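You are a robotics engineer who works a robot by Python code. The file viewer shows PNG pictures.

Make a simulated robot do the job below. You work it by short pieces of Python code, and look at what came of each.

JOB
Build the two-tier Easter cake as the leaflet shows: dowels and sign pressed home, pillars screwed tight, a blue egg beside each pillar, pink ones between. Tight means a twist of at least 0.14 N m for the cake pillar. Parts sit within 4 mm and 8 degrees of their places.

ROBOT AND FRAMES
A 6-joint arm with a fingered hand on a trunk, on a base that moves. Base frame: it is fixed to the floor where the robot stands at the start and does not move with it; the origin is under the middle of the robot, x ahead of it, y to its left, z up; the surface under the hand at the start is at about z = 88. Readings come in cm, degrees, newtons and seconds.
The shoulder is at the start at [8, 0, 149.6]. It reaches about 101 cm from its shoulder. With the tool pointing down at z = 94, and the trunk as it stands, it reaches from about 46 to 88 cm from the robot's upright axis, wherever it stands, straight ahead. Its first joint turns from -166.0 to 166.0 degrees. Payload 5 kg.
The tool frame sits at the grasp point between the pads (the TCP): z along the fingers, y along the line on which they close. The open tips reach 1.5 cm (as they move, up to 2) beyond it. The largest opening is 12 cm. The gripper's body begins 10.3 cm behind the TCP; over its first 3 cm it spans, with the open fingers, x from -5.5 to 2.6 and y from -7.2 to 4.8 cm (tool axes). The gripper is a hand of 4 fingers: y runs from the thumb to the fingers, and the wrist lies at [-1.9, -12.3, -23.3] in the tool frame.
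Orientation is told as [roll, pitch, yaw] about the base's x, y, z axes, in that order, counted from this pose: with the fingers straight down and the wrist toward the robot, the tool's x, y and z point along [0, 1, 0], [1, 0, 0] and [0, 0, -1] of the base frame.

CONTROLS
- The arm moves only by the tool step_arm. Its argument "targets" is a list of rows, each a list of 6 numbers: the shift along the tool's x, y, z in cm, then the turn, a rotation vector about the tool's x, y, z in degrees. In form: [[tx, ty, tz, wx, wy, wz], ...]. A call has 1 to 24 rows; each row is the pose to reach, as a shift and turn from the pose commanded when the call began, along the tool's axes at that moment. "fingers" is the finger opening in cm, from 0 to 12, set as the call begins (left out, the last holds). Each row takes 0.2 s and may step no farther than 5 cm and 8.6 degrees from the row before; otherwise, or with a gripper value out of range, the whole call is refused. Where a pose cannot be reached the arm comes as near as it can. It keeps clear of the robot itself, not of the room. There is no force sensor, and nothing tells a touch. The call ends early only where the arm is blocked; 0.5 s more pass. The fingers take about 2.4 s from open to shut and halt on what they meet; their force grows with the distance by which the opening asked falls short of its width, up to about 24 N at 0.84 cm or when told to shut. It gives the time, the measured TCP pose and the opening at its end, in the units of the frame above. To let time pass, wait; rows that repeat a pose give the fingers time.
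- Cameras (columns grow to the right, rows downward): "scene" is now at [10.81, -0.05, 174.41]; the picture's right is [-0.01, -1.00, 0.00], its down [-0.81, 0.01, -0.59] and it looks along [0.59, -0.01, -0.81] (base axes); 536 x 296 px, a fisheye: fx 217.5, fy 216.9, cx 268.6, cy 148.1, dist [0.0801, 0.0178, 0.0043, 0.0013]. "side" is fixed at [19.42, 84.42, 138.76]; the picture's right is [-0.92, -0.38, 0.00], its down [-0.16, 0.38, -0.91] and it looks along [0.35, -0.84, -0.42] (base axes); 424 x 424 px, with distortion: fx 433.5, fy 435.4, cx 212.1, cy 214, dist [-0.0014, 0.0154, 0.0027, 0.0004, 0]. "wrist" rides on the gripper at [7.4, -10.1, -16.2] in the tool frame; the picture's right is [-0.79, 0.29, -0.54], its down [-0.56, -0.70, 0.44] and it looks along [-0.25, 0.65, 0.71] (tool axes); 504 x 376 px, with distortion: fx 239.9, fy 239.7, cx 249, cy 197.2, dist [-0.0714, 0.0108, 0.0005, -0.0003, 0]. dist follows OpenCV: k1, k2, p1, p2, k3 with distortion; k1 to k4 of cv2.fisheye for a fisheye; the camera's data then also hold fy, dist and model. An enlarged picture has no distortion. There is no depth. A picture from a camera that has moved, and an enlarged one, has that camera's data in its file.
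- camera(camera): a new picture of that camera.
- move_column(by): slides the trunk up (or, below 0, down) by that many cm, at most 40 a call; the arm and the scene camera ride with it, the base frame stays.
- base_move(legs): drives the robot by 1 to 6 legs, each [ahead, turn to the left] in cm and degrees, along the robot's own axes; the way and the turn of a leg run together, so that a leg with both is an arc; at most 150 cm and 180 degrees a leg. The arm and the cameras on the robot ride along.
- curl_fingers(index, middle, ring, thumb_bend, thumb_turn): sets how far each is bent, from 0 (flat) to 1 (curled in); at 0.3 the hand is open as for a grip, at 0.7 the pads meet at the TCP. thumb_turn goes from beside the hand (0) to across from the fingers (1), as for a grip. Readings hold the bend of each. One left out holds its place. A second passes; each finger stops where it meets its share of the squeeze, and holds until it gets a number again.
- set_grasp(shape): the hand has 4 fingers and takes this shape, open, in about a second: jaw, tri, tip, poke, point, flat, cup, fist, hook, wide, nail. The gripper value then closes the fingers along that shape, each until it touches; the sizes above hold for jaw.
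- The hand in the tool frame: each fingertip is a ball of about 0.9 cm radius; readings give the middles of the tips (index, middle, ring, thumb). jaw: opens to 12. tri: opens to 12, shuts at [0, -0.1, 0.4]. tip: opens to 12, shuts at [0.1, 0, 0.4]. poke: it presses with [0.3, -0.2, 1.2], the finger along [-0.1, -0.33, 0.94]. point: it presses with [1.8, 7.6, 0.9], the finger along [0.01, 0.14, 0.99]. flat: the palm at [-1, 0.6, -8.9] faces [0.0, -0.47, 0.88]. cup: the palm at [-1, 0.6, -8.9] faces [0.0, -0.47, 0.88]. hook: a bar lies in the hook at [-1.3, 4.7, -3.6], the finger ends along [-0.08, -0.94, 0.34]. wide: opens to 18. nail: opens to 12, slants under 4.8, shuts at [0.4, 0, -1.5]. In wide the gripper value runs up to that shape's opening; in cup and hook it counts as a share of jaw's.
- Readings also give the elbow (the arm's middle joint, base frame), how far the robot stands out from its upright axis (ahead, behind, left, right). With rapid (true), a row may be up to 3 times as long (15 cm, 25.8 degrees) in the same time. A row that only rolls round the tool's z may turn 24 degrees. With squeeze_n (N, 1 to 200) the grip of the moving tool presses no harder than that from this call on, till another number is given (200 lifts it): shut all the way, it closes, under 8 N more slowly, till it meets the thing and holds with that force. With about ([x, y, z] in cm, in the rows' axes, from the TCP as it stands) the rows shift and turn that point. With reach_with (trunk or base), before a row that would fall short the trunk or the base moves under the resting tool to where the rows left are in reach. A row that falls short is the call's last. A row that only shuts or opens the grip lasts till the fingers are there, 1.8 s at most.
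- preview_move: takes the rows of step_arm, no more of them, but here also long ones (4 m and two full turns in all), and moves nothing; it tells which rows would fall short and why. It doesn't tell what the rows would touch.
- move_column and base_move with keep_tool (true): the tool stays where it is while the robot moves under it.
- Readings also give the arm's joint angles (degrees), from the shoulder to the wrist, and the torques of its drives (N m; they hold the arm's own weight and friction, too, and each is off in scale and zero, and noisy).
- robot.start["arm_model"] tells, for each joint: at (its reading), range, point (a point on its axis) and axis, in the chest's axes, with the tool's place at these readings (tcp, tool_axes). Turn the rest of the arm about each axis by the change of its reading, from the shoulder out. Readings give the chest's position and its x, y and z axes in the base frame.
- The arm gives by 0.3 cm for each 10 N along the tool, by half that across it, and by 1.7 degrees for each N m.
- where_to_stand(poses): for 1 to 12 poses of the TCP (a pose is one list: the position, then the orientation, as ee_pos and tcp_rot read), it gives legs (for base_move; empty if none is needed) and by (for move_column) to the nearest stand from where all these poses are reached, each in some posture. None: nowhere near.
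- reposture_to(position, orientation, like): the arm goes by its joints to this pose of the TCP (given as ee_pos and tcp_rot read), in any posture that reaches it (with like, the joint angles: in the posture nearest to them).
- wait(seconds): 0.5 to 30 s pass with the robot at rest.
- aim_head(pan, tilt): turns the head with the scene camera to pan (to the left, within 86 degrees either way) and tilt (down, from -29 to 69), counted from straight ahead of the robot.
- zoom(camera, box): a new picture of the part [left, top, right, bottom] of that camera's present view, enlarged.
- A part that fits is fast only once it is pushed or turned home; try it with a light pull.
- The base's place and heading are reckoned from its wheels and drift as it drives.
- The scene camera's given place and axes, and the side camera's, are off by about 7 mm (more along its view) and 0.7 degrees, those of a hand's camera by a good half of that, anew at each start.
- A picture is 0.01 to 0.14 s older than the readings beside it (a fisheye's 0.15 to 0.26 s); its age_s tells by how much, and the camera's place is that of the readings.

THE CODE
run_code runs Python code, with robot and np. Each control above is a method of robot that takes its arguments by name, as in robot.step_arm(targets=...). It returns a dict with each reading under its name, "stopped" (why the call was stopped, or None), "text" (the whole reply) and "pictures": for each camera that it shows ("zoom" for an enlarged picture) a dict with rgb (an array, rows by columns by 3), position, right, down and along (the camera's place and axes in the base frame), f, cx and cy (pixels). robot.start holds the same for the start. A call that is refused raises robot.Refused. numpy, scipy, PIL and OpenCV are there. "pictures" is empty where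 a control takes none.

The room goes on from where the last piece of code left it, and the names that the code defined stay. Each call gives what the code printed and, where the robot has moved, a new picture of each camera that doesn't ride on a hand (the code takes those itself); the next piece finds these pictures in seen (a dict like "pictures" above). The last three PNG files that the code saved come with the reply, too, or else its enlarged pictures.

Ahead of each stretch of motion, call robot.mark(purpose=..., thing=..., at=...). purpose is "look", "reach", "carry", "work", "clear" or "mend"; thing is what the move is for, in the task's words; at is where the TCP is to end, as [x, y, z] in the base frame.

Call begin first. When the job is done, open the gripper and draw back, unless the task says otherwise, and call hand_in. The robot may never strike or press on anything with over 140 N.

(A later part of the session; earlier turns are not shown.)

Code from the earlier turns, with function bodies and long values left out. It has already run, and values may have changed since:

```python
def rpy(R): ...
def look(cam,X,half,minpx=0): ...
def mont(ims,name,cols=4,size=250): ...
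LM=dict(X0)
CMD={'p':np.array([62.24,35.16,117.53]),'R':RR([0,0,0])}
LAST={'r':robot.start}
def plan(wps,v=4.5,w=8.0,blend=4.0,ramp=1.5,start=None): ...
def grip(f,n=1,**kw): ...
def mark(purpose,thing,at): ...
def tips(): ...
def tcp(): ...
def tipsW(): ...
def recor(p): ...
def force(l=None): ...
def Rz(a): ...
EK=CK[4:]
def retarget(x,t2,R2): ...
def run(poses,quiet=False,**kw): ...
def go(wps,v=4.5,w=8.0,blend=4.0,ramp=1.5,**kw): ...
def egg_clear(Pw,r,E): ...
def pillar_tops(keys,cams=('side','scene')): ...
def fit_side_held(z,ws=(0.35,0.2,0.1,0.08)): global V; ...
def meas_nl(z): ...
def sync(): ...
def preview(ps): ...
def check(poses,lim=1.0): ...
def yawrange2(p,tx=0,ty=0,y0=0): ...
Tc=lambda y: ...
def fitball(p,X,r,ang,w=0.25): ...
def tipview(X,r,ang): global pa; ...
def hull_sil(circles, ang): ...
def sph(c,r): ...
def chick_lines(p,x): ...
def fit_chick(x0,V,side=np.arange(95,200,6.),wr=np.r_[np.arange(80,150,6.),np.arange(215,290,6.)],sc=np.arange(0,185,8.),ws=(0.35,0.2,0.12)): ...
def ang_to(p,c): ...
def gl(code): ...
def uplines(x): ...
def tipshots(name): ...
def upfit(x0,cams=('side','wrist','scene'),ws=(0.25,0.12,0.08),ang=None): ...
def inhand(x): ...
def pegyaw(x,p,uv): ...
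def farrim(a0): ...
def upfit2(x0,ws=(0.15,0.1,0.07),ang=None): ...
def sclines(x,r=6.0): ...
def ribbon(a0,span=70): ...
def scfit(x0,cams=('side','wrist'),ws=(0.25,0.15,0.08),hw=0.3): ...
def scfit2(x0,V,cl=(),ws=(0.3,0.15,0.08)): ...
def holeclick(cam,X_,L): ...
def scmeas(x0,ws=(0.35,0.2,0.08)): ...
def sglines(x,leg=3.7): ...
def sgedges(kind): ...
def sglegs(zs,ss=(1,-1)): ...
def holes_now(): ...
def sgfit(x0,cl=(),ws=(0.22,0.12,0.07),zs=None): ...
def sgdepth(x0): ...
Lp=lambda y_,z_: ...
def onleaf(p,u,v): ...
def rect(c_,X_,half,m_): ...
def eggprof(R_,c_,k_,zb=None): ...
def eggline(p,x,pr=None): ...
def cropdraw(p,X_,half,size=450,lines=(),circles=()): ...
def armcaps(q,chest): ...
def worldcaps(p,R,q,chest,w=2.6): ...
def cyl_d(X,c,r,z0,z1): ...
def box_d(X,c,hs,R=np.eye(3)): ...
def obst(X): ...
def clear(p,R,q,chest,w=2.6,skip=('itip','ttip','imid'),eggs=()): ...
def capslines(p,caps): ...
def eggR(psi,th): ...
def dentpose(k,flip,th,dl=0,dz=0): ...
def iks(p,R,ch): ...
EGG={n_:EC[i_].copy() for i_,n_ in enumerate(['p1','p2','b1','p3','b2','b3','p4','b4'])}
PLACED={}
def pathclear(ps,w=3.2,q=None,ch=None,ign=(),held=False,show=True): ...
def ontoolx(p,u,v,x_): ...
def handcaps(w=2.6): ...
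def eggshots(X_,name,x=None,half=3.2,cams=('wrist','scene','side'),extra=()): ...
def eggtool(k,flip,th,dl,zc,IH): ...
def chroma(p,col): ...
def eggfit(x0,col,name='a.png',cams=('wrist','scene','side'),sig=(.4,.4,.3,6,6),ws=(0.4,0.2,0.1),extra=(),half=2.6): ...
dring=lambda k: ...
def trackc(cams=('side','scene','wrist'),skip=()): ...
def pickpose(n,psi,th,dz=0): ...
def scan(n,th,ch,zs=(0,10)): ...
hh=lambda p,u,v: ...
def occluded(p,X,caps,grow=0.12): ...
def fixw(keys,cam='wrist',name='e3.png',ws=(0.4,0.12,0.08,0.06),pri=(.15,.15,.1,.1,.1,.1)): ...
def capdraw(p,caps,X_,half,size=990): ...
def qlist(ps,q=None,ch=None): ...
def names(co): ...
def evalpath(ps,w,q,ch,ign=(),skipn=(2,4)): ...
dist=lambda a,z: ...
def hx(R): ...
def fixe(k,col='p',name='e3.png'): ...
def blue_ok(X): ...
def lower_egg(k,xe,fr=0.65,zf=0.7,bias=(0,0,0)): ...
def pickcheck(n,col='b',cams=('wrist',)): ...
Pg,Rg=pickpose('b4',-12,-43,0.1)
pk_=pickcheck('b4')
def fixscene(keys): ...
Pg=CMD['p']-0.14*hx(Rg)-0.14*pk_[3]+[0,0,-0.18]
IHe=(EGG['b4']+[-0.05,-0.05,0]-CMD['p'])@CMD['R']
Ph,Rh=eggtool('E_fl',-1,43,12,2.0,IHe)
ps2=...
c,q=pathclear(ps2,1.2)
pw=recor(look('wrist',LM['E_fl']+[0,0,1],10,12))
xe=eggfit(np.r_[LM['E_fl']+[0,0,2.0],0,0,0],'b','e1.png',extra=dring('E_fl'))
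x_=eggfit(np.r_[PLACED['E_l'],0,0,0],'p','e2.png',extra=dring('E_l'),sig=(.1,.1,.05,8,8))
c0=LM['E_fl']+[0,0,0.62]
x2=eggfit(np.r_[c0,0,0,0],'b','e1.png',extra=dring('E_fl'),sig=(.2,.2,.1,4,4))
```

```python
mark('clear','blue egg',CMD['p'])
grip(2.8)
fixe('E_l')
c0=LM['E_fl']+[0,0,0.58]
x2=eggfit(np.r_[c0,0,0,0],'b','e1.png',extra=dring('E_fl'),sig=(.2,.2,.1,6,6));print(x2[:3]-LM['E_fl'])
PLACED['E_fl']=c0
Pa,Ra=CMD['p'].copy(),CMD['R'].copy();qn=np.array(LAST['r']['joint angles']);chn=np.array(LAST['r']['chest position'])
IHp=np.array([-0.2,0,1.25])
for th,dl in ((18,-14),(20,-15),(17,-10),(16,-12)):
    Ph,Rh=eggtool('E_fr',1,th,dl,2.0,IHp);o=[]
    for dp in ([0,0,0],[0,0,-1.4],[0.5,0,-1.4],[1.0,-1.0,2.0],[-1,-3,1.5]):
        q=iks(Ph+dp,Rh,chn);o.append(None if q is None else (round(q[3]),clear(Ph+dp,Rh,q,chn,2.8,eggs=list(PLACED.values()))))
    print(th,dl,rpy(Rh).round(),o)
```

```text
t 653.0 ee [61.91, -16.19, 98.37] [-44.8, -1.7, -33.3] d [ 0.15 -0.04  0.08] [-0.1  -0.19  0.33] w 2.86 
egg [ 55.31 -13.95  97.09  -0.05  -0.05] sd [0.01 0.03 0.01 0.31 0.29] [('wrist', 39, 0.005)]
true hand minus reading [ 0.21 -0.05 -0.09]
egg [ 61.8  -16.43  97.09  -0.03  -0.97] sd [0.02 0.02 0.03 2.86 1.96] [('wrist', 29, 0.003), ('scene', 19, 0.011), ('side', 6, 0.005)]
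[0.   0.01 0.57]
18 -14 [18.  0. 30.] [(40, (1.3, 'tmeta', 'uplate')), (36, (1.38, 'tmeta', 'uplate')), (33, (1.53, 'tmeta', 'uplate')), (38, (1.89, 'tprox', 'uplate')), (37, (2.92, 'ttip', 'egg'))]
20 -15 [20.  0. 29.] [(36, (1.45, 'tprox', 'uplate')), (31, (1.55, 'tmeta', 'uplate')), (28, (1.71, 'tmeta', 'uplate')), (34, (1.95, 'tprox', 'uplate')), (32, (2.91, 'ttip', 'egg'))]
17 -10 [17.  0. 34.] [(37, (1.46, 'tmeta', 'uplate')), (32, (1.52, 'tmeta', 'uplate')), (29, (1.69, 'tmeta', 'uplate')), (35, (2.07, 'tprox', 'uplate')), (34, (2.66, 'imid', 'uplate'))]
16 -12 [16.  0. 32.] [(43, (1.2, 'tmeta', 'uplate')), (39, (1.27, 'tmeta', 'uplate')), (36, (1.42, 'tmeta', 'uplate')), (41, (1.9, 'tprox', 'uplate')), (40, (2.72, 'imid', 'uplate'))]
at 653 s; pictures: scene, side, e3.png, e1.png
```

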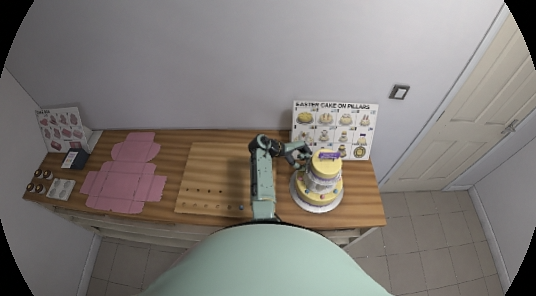

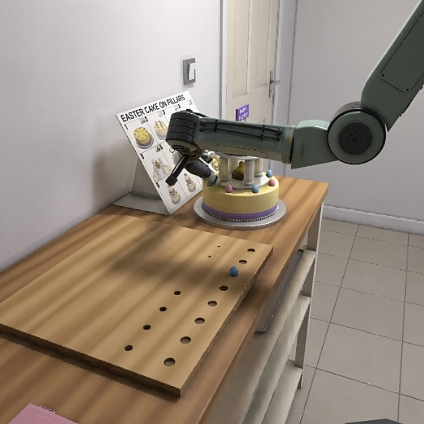

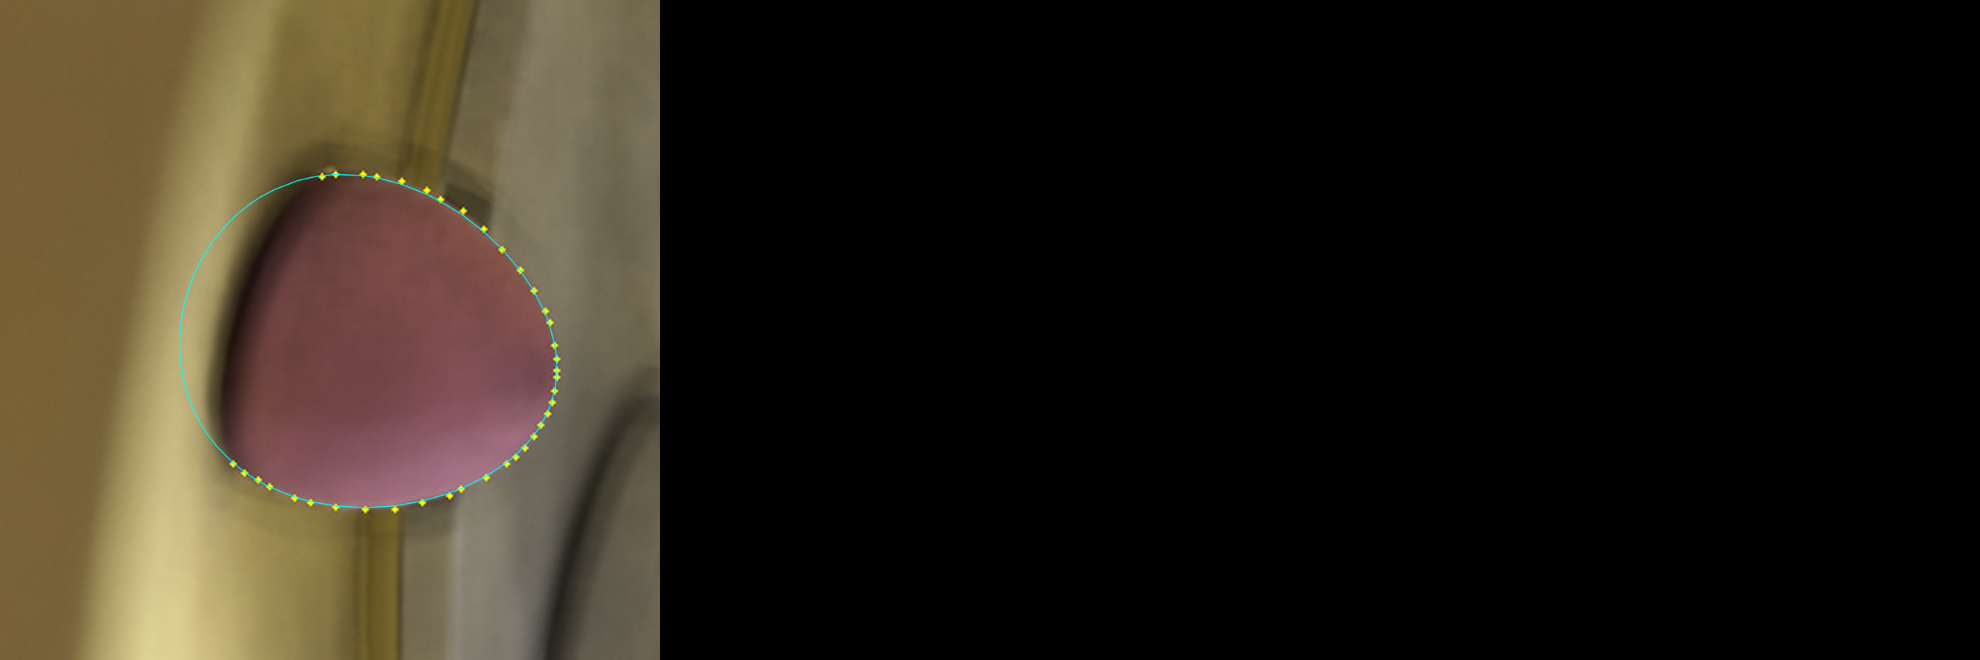

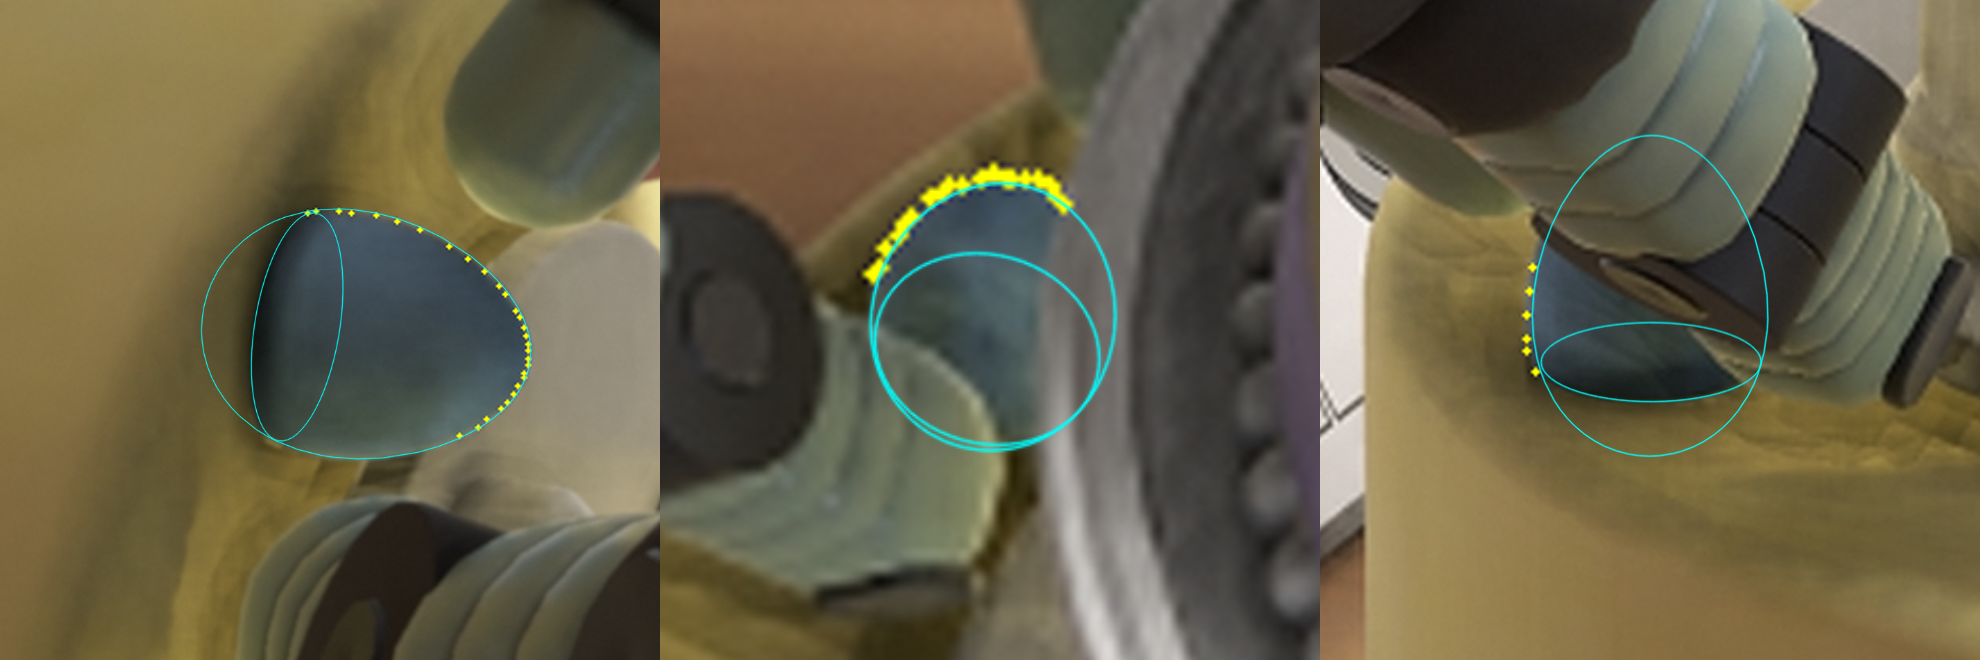

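```python
Pg,Rg=pickpose('b3',29,19,0.2);Pg=Pg-0.1*hx(Rg)
Ph,Rh=eggtool('E_fr',1,19,-13,2.0,IHp)
ps1=plan([(Pa+[1.1,1.3,2.1],Ra,1.1),([61,-5,102],eggR(-25,-38)),([52,9,100],eggR(10,-5)),(Pg+[0,0,4],Rg),(Pg,Rg,1.2)],v=4.5,blend=5)
c,q=pathclear(ps1,3.2,ign=('E_fl','b3'));print(evalpath(ps1,3.2,qn,chn,('b3',),(3,5)));check(ps1);assert c>0.8
ps2=plan([(Pg+[0,0,2.0],Rg,0.8),(Pg+[0,-0.5,6.0],Rg,2.0),([40.5,-10,101],eggR(12,19)),([38.5,-26,101.5],eggR(3,19)),([47,-38.5,102],eggR(12,19)),([58,-36,102.5],eggR(26,19)),(Ph+[0.7,-2.0,1.5],Rh,2.0),(Ph,Rh,1.2)],v=4,blend=6,start=(Pg,Rg))
print(evalpath(ps2,1.2,q,chn,('b3',),(5,3)));preview(ps1+ps2)
mark('reach','blue egg',Pg)
run(ps1,fingers=3.2)
print(force()[0],tipsW())
pk_=pickcheck('b3')
V_=eggshots(EGG['b3'],'e0.png')
def eggcheck(k,name,cams=('scene','side'),show=True):
    x_=eggfit(np.r_[LM[k]+[0,0,0.58],0,0,0],'b' if len(k)==4 else 'p',name,extra=dring(k),sig=(.1,.1,.04,8,8),cams=cams);print('   ',k,x_[:3]-LM[k],'tilt',x_[3:5],round(np.hypot(*x_[3:5]),1));return x_
x_=eggcheck('E_fl','e2.png')
```

```text
rows 18 joint margin 26.5 wrist dist 30.6 clear [((1.25, 'rdist', 'uplate'), 0), ((1.76, 'rdist', 'uplate'), 1), ((1.85, 'ttip', 'tray'), 15)]
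(18, np.float64(26.5), np.float64(30.6), (4.58, 'itip', 'cake'))
(27, np.float64(11.4), np.float64(29.2), (2.92, 'tprox', 'uplate'))
t 656.9 ee [44.81, 11.91, 91.69] [18.6, -0.3, 29.1] d [-0.01 -0.14  0.12] [-0.2  -0.46  0.1 ] w 3.29 
[-0.17 -0.68  0.95] [[46.93 13.34 91.24]
 [45.8   9.18 96.6 ]
 [46.61  6.94 96.82]
 [42.51 10.76 91.38]]
egg [44.66 12.24 90.22 -0.04  0.07] sd [0.01 0.01 0.02 0.49 0.49] [('wrist', 42, 0.002)]
egg minus pinch: along x 0.1 along y 0.08 pinch height 91.3
egg [ 61.86 -16.42  97.12   0.74  -0.18] sd [0.01 0.01 0.01 1.5  0.99] [('scene', 32, 0.006), ('side', 37, 0.003)]
    E_fl [0.06 0.01 0.6 ] tilt [ 0.74 -0.18] 0.8
at 657 s; pictures: scene, side, e1.png, e0.png, e2.png
```

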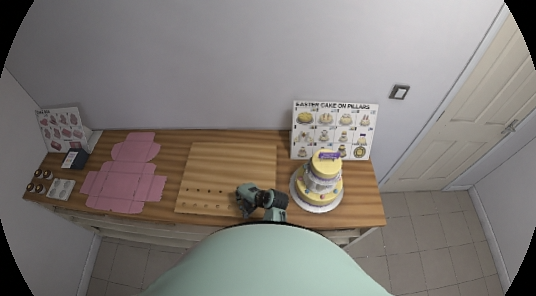

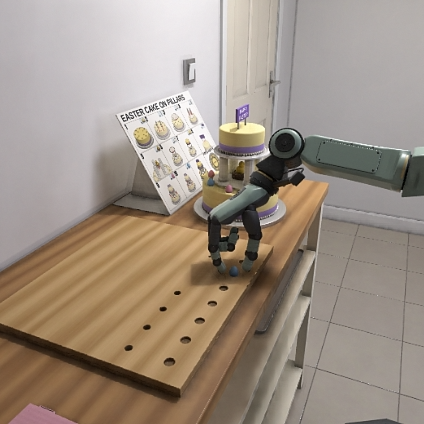

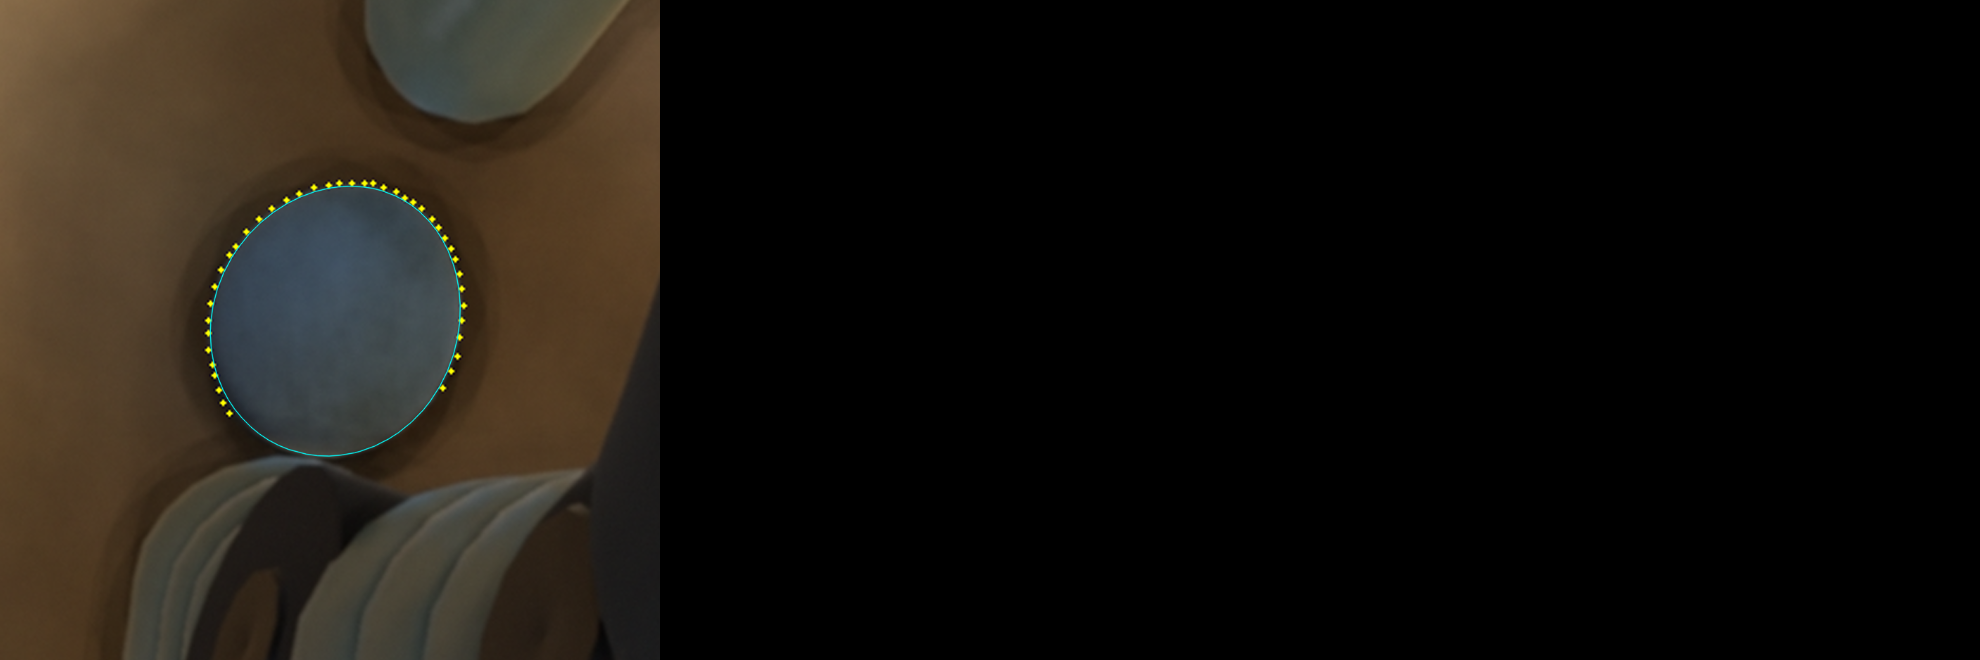

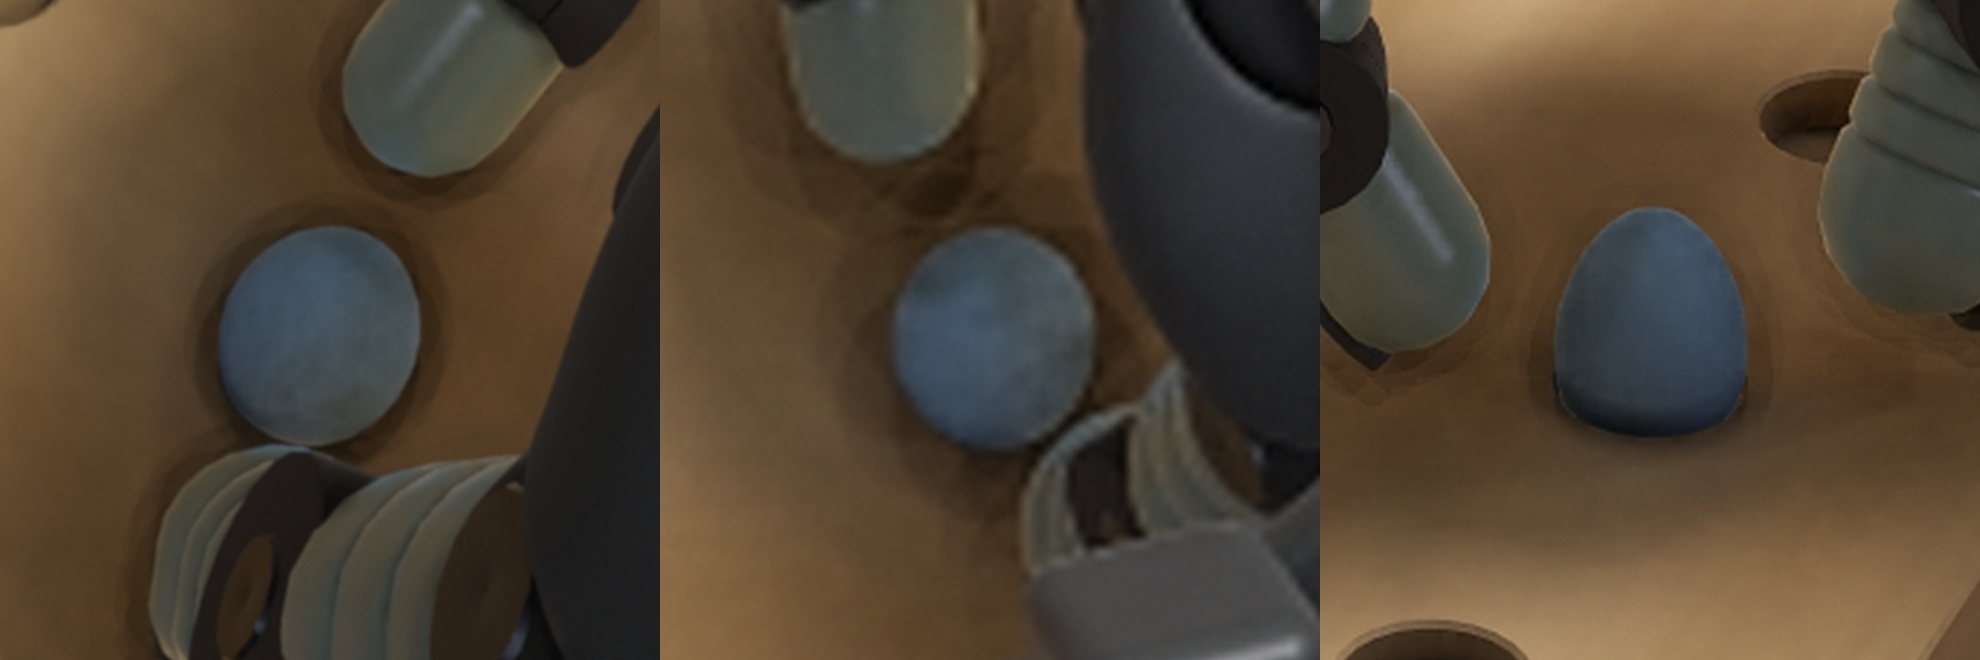

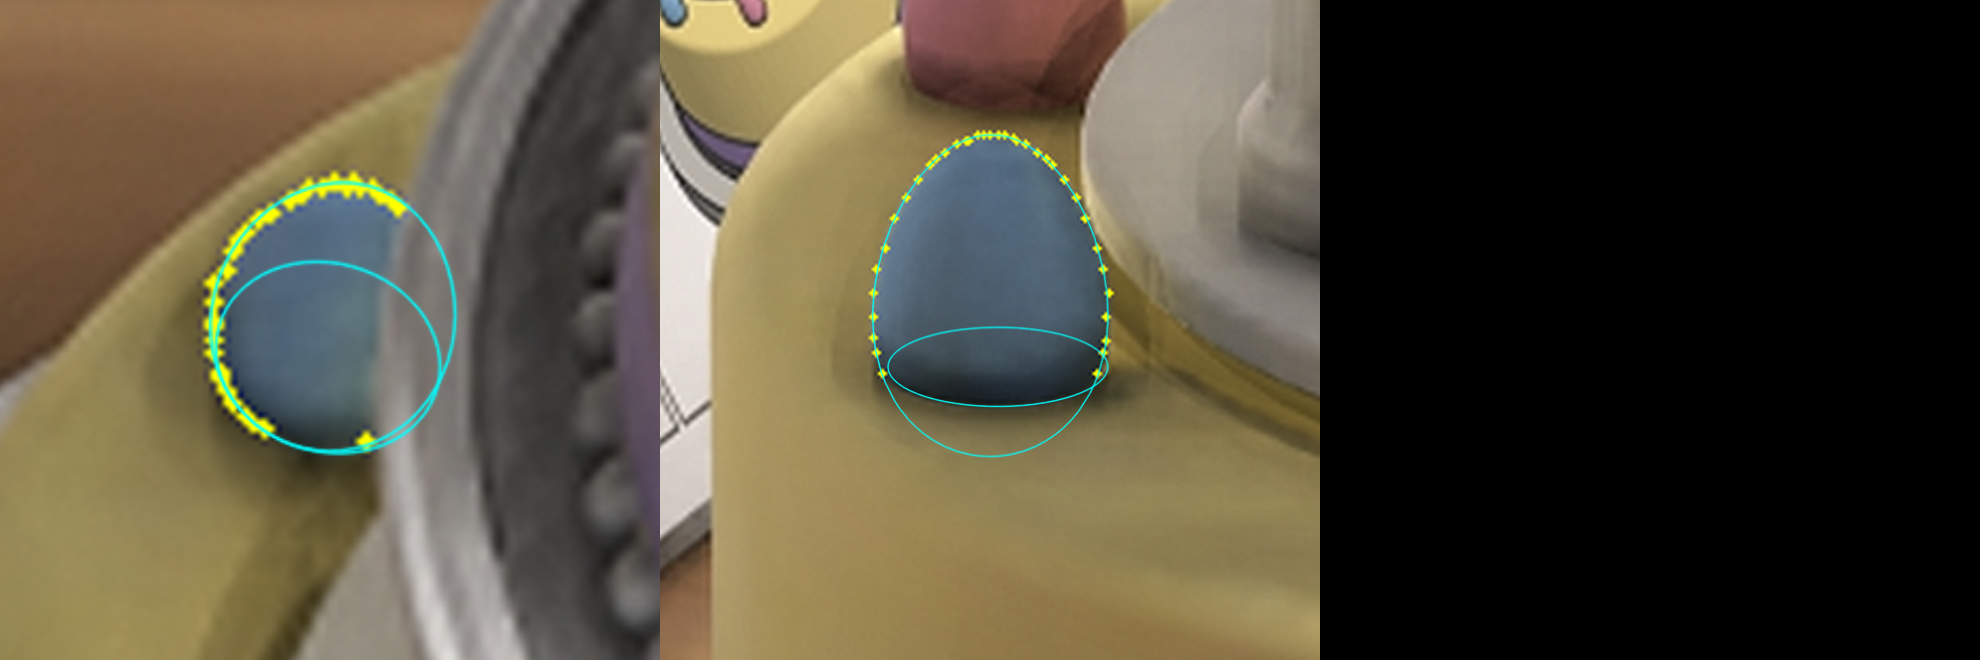

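```python
Pg=CMD['p']+[0,0,-0.22]
run([(Pg,Rg)]*5,fingers=0.65,squeeze_n=3)
print(force()[0],tipsW(),tips())
xe=eggfit(np.r_[EGG['b3'],0,0,0],'b','e1.png',sig=(.4,.4,.02,3,3));print((xe[:3]-tcp()[0])@tcp()[1])
```

```text
t 658.0 ee [44.78, 12.01, 91.47] [18.5, -0.3, 29.0] d [-0.04 -0.04  0.12] [-0.29 -0.5  -0.  ] w 1.69 
[ 0.33  0.12 -0.35] [[45.94 13.04 91.1 ]
 [45.86  9.12 96.84]
 [46.75  6.93 97.14]
 [43.31 11.31 91.07]] [[ 0.2   1.51  0.47]
 [-1.19 -0.43 -6.06]
 [-3.32 -0.71 -7.09]
 [-0.03 -1.63  0.4 ]]
egg [44.69 12.14 90.25  0.55 -3.3 ] sd [0.01 0.01 0.01 1.71 1.19] [('wrist', 29, 0.035), ('scene', 33, 0.007), ('side', 54, 0.017)]
[-0.24 -0.02  1.21]
at 658 s; pictures: scene, side, e1.png
```

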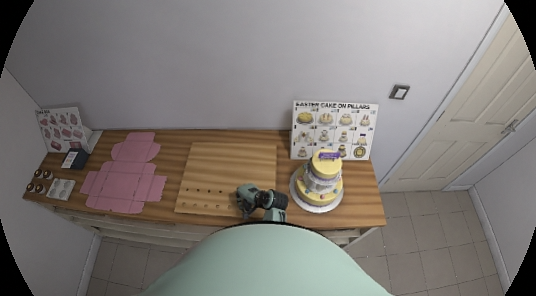

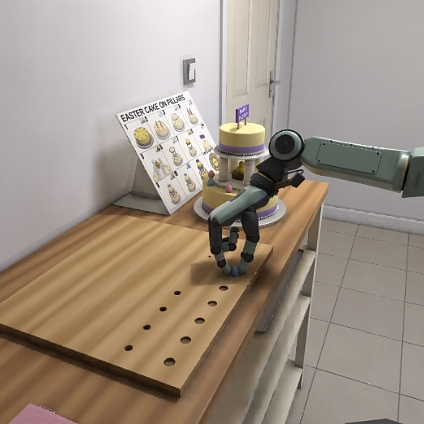

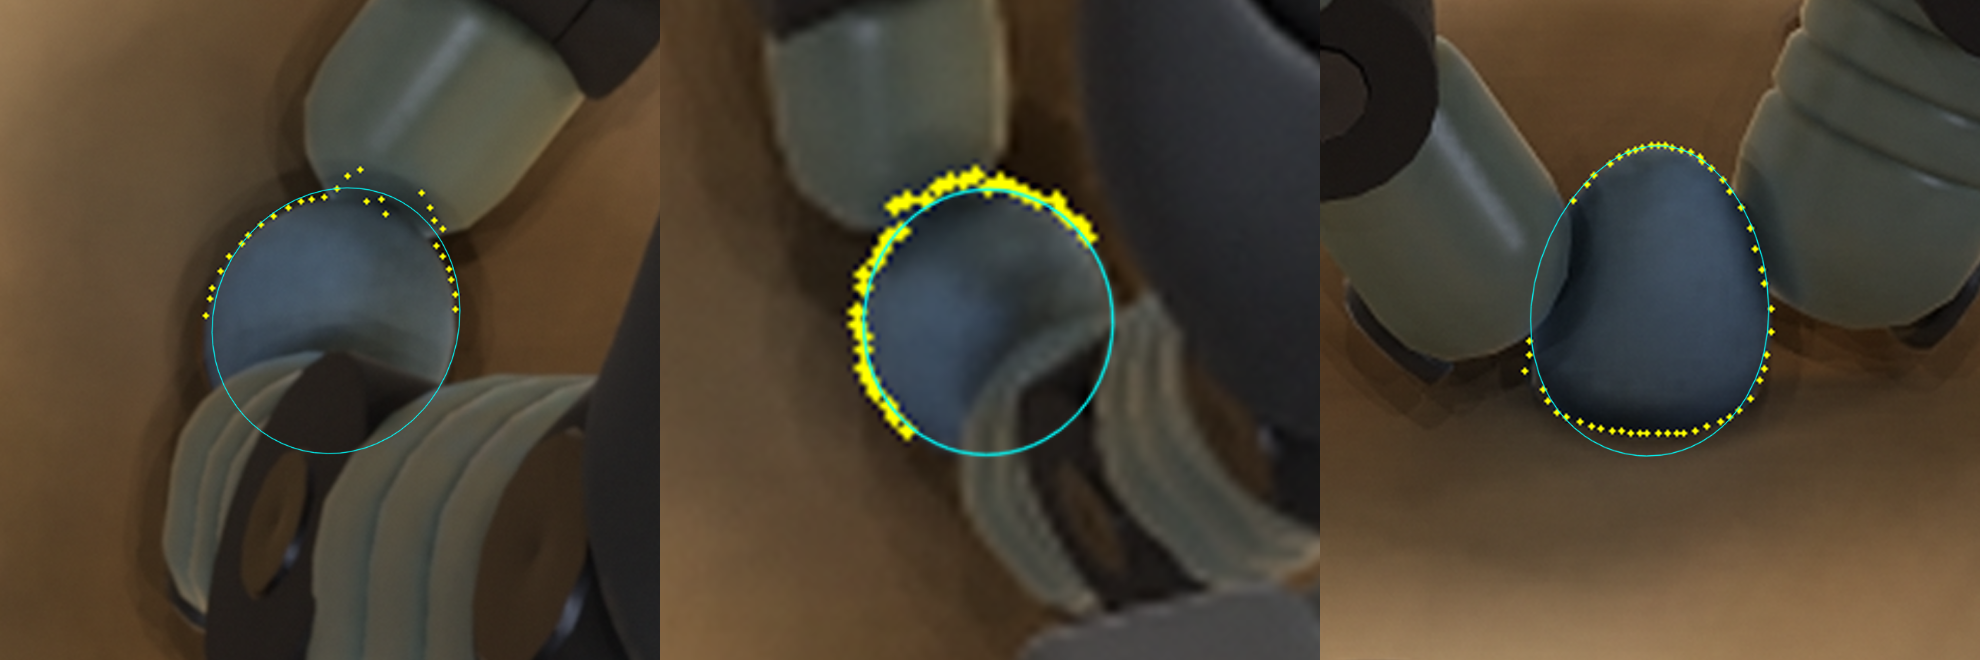

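```python
IHe=(xe[:3]-CMD['p'])@CMD['R']; e0=EGG.pop('b3')
Ph,Rh=eggtool('E_fr',1,19,-13,2.0,IHe)
mark('carry','blue egg',Ph)
go([(Pg+[0,0,2.4],Rg,0.8)])
xe=eggfit(np.r_[CMD['p']+CMD['R']@IHe,0,0,0],'b','e2.png',sig=(.3,.3,.2,6,6));print(IHe,(xe[:3]-CMD['p'])@CMD['R'],tips())
xs_=eggfit(np.r_[xe[:3],0,0,0],'b','e3.png',sig=(.3,.3,.2,6,6),cams=('side',))
pw=recor(look('wrist',xe[:3],3,30));REFW=(pw,tcp(),xe.copy())
```

```text
t 659.5 ee [44.84, 12.03, 93.81] [18.7, 0.0, 29.1] d [ 0.02 -0.02  0.06] [-0.26 -0.15  0.1 ] w 1.68 
egg [44.79 12.21 92.62  3.91 -2.34] sd [0.01 0.01 0.01 1.48 0.92] [('wrist', 28, 0.01), ('scene', 34, 0.018), ('side', 49, 0.004)]
[-0.23 -0.07  1.09] [-0.23  0.05  1.12] [[ 0.2   1.51  0.47]
 [-1.07 -0.39 -6.23]
 [-3.31 -0.75 -7.21]
 [-0.03 -1.63  0.4 ]]
egg [44.79 12.2  92.61  5.02 -1.51] sd [0.07 0.21 0.13 2.21 1.02] [('side', 50, 0.004)]
at 659 s; pictures: scene, side, e2.png, e3.png
```

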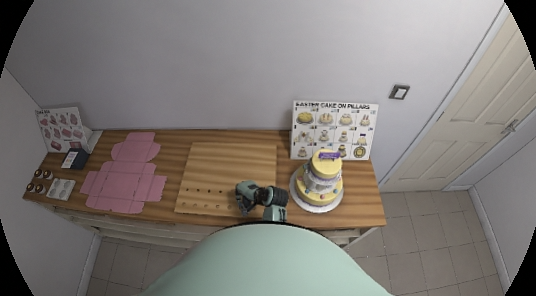

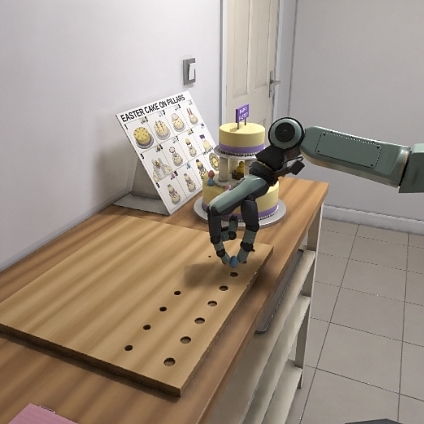

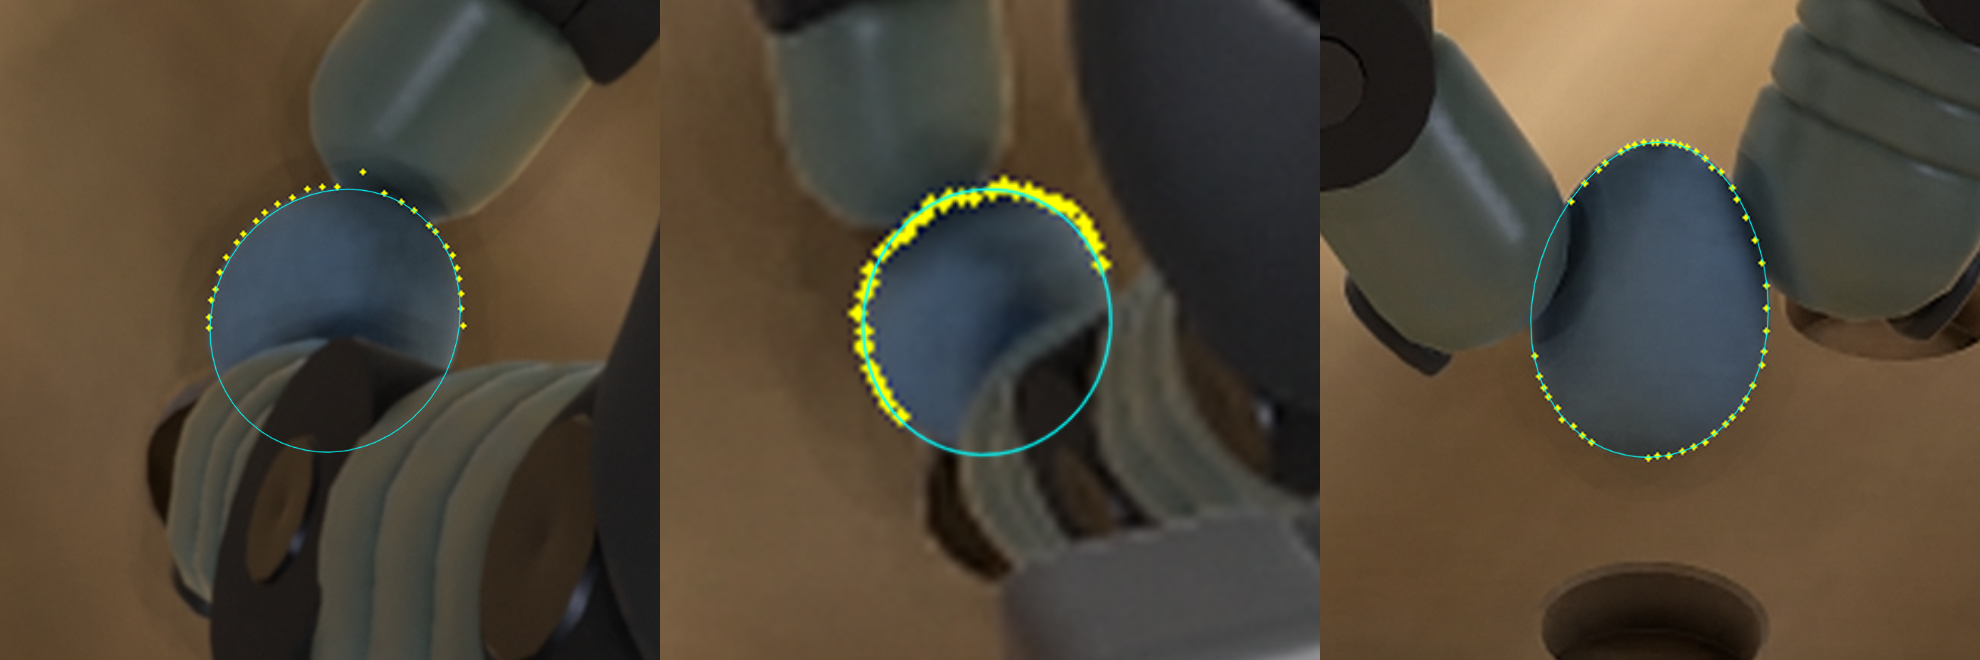

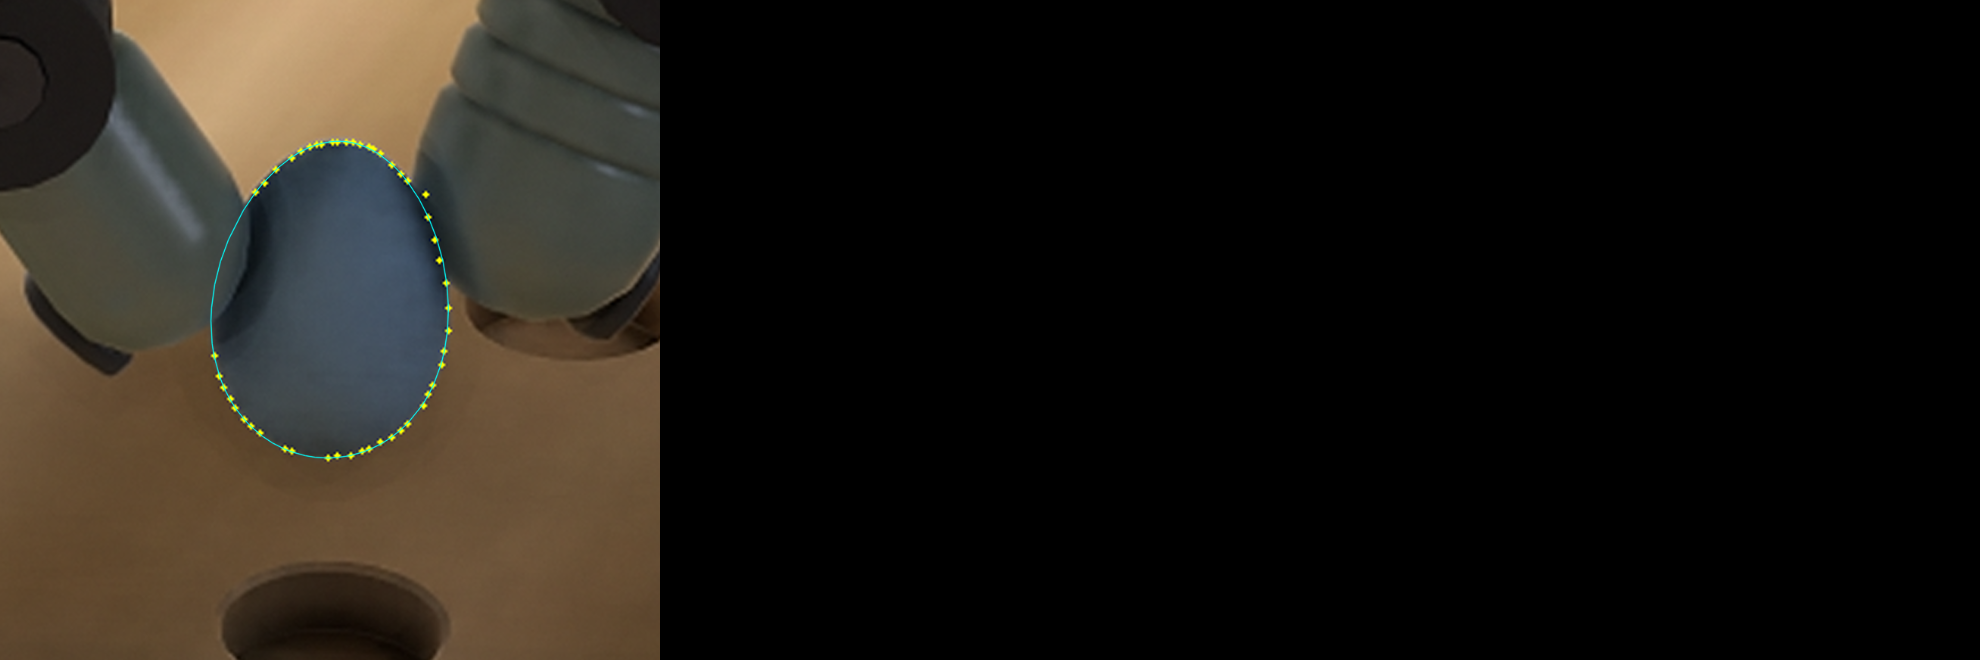

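```python
xa=xe.copy();xa[3:5]=[2.7,-2.3]
Ph,Rh=retarget(xa,LM['E_fr']+[-0.15,0,2.0],Rz(1));print(Ph,rpy(Rh))
ps2=plan([(Pg+[0,-0.5,6.0],Rg,2.5),([40.5,-10,101],eggR(12,19)),([38.5,-26,101.5],eggR(3,19)),([47,-38.5,102],eggR(12,19)),([58,-36,102.5],Rz(-4)@Rh),(Ph+[0.7,-2.0,1.5],Rh,2.0),(Ph,Rh,1.2)],v=4.3,blend=6)
c,q=pathclear(ps2,1.2);print(q,clear(Ph-[0,0,1.4],Rh,iks(Ph-[0,0,1.4],Rh,chn),chn,2.8,eggs=list(PLACED.values())));check(ps2+[(Ph-[0,0,1.5],Rh)]);assert c>1
run(ps2)
print(force()[0],tips())
pw=recor(look('wrist',LM['E_fr']+[0,0,1],10,12))
mont([cropdraw(pw,LM['E_fr']+[0,0,1],11,900,sum([dring(k) for k in EK],[]))],'e2.png',1,900)
fixe('E_r')
xe2=eggfit(np.r_[LM['E_fr']+[0,0,2.0],0,0,0],'b','e1.png',extra=dring('E_fr'),sig=(.4,.4,.1,3,3));print(xe2[:3]-LM['E_fr'])
```

```text
[ 61.59 -28.98  99.66] [17.75  3.32 29.96]
rows 23 joint margin 11.4 wrist dist 29.2 clear [((1.03, 'tprox', 'uplate'), 22), ((1.31, 'tprox', 'uplate'), 21), ((1.87, 'tprox', 'uplate'), 20)]
[ 40.95  43.34   0.    41.86  37.27 -88.94 -66.45] (1.11, 'tmeta', 'uplate')
t 664.4 ee [61.93, -28.9, 99.78] [17.5, 3.2, 29.9] d [0.34 0.08 0.12] [-0.16 -0.23 -0.05] w 1.55 
[ 0.59 -0.79 -0.38] [[ 0.2   1.51  0.47]
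 [-1.07 -0.39 -6.34]
 [-3.31 -0.75 -7.21]
 [ 0.   -1.59  0.34]]
egg [ 55.26 -31.39  97.09  -0.     0.02] sd [0.   0.   0.01 0.3  0.3 ] [('wrist', 60, 0.004)]
true hand minus reading [ 0.16 -0.    0.01]
egg [ 61.88 -28.87  98.53   0.1   -0.96] sd [0.06 0.03 0.1  2.94 3.33] [('wrist', 18, 0.007), ('scene', 0, None), ('side', 0, None)]
[0.22 0.02 2.02]
at 664 s; pictures: scene, side, e2.png, e3.png, e1.png
```

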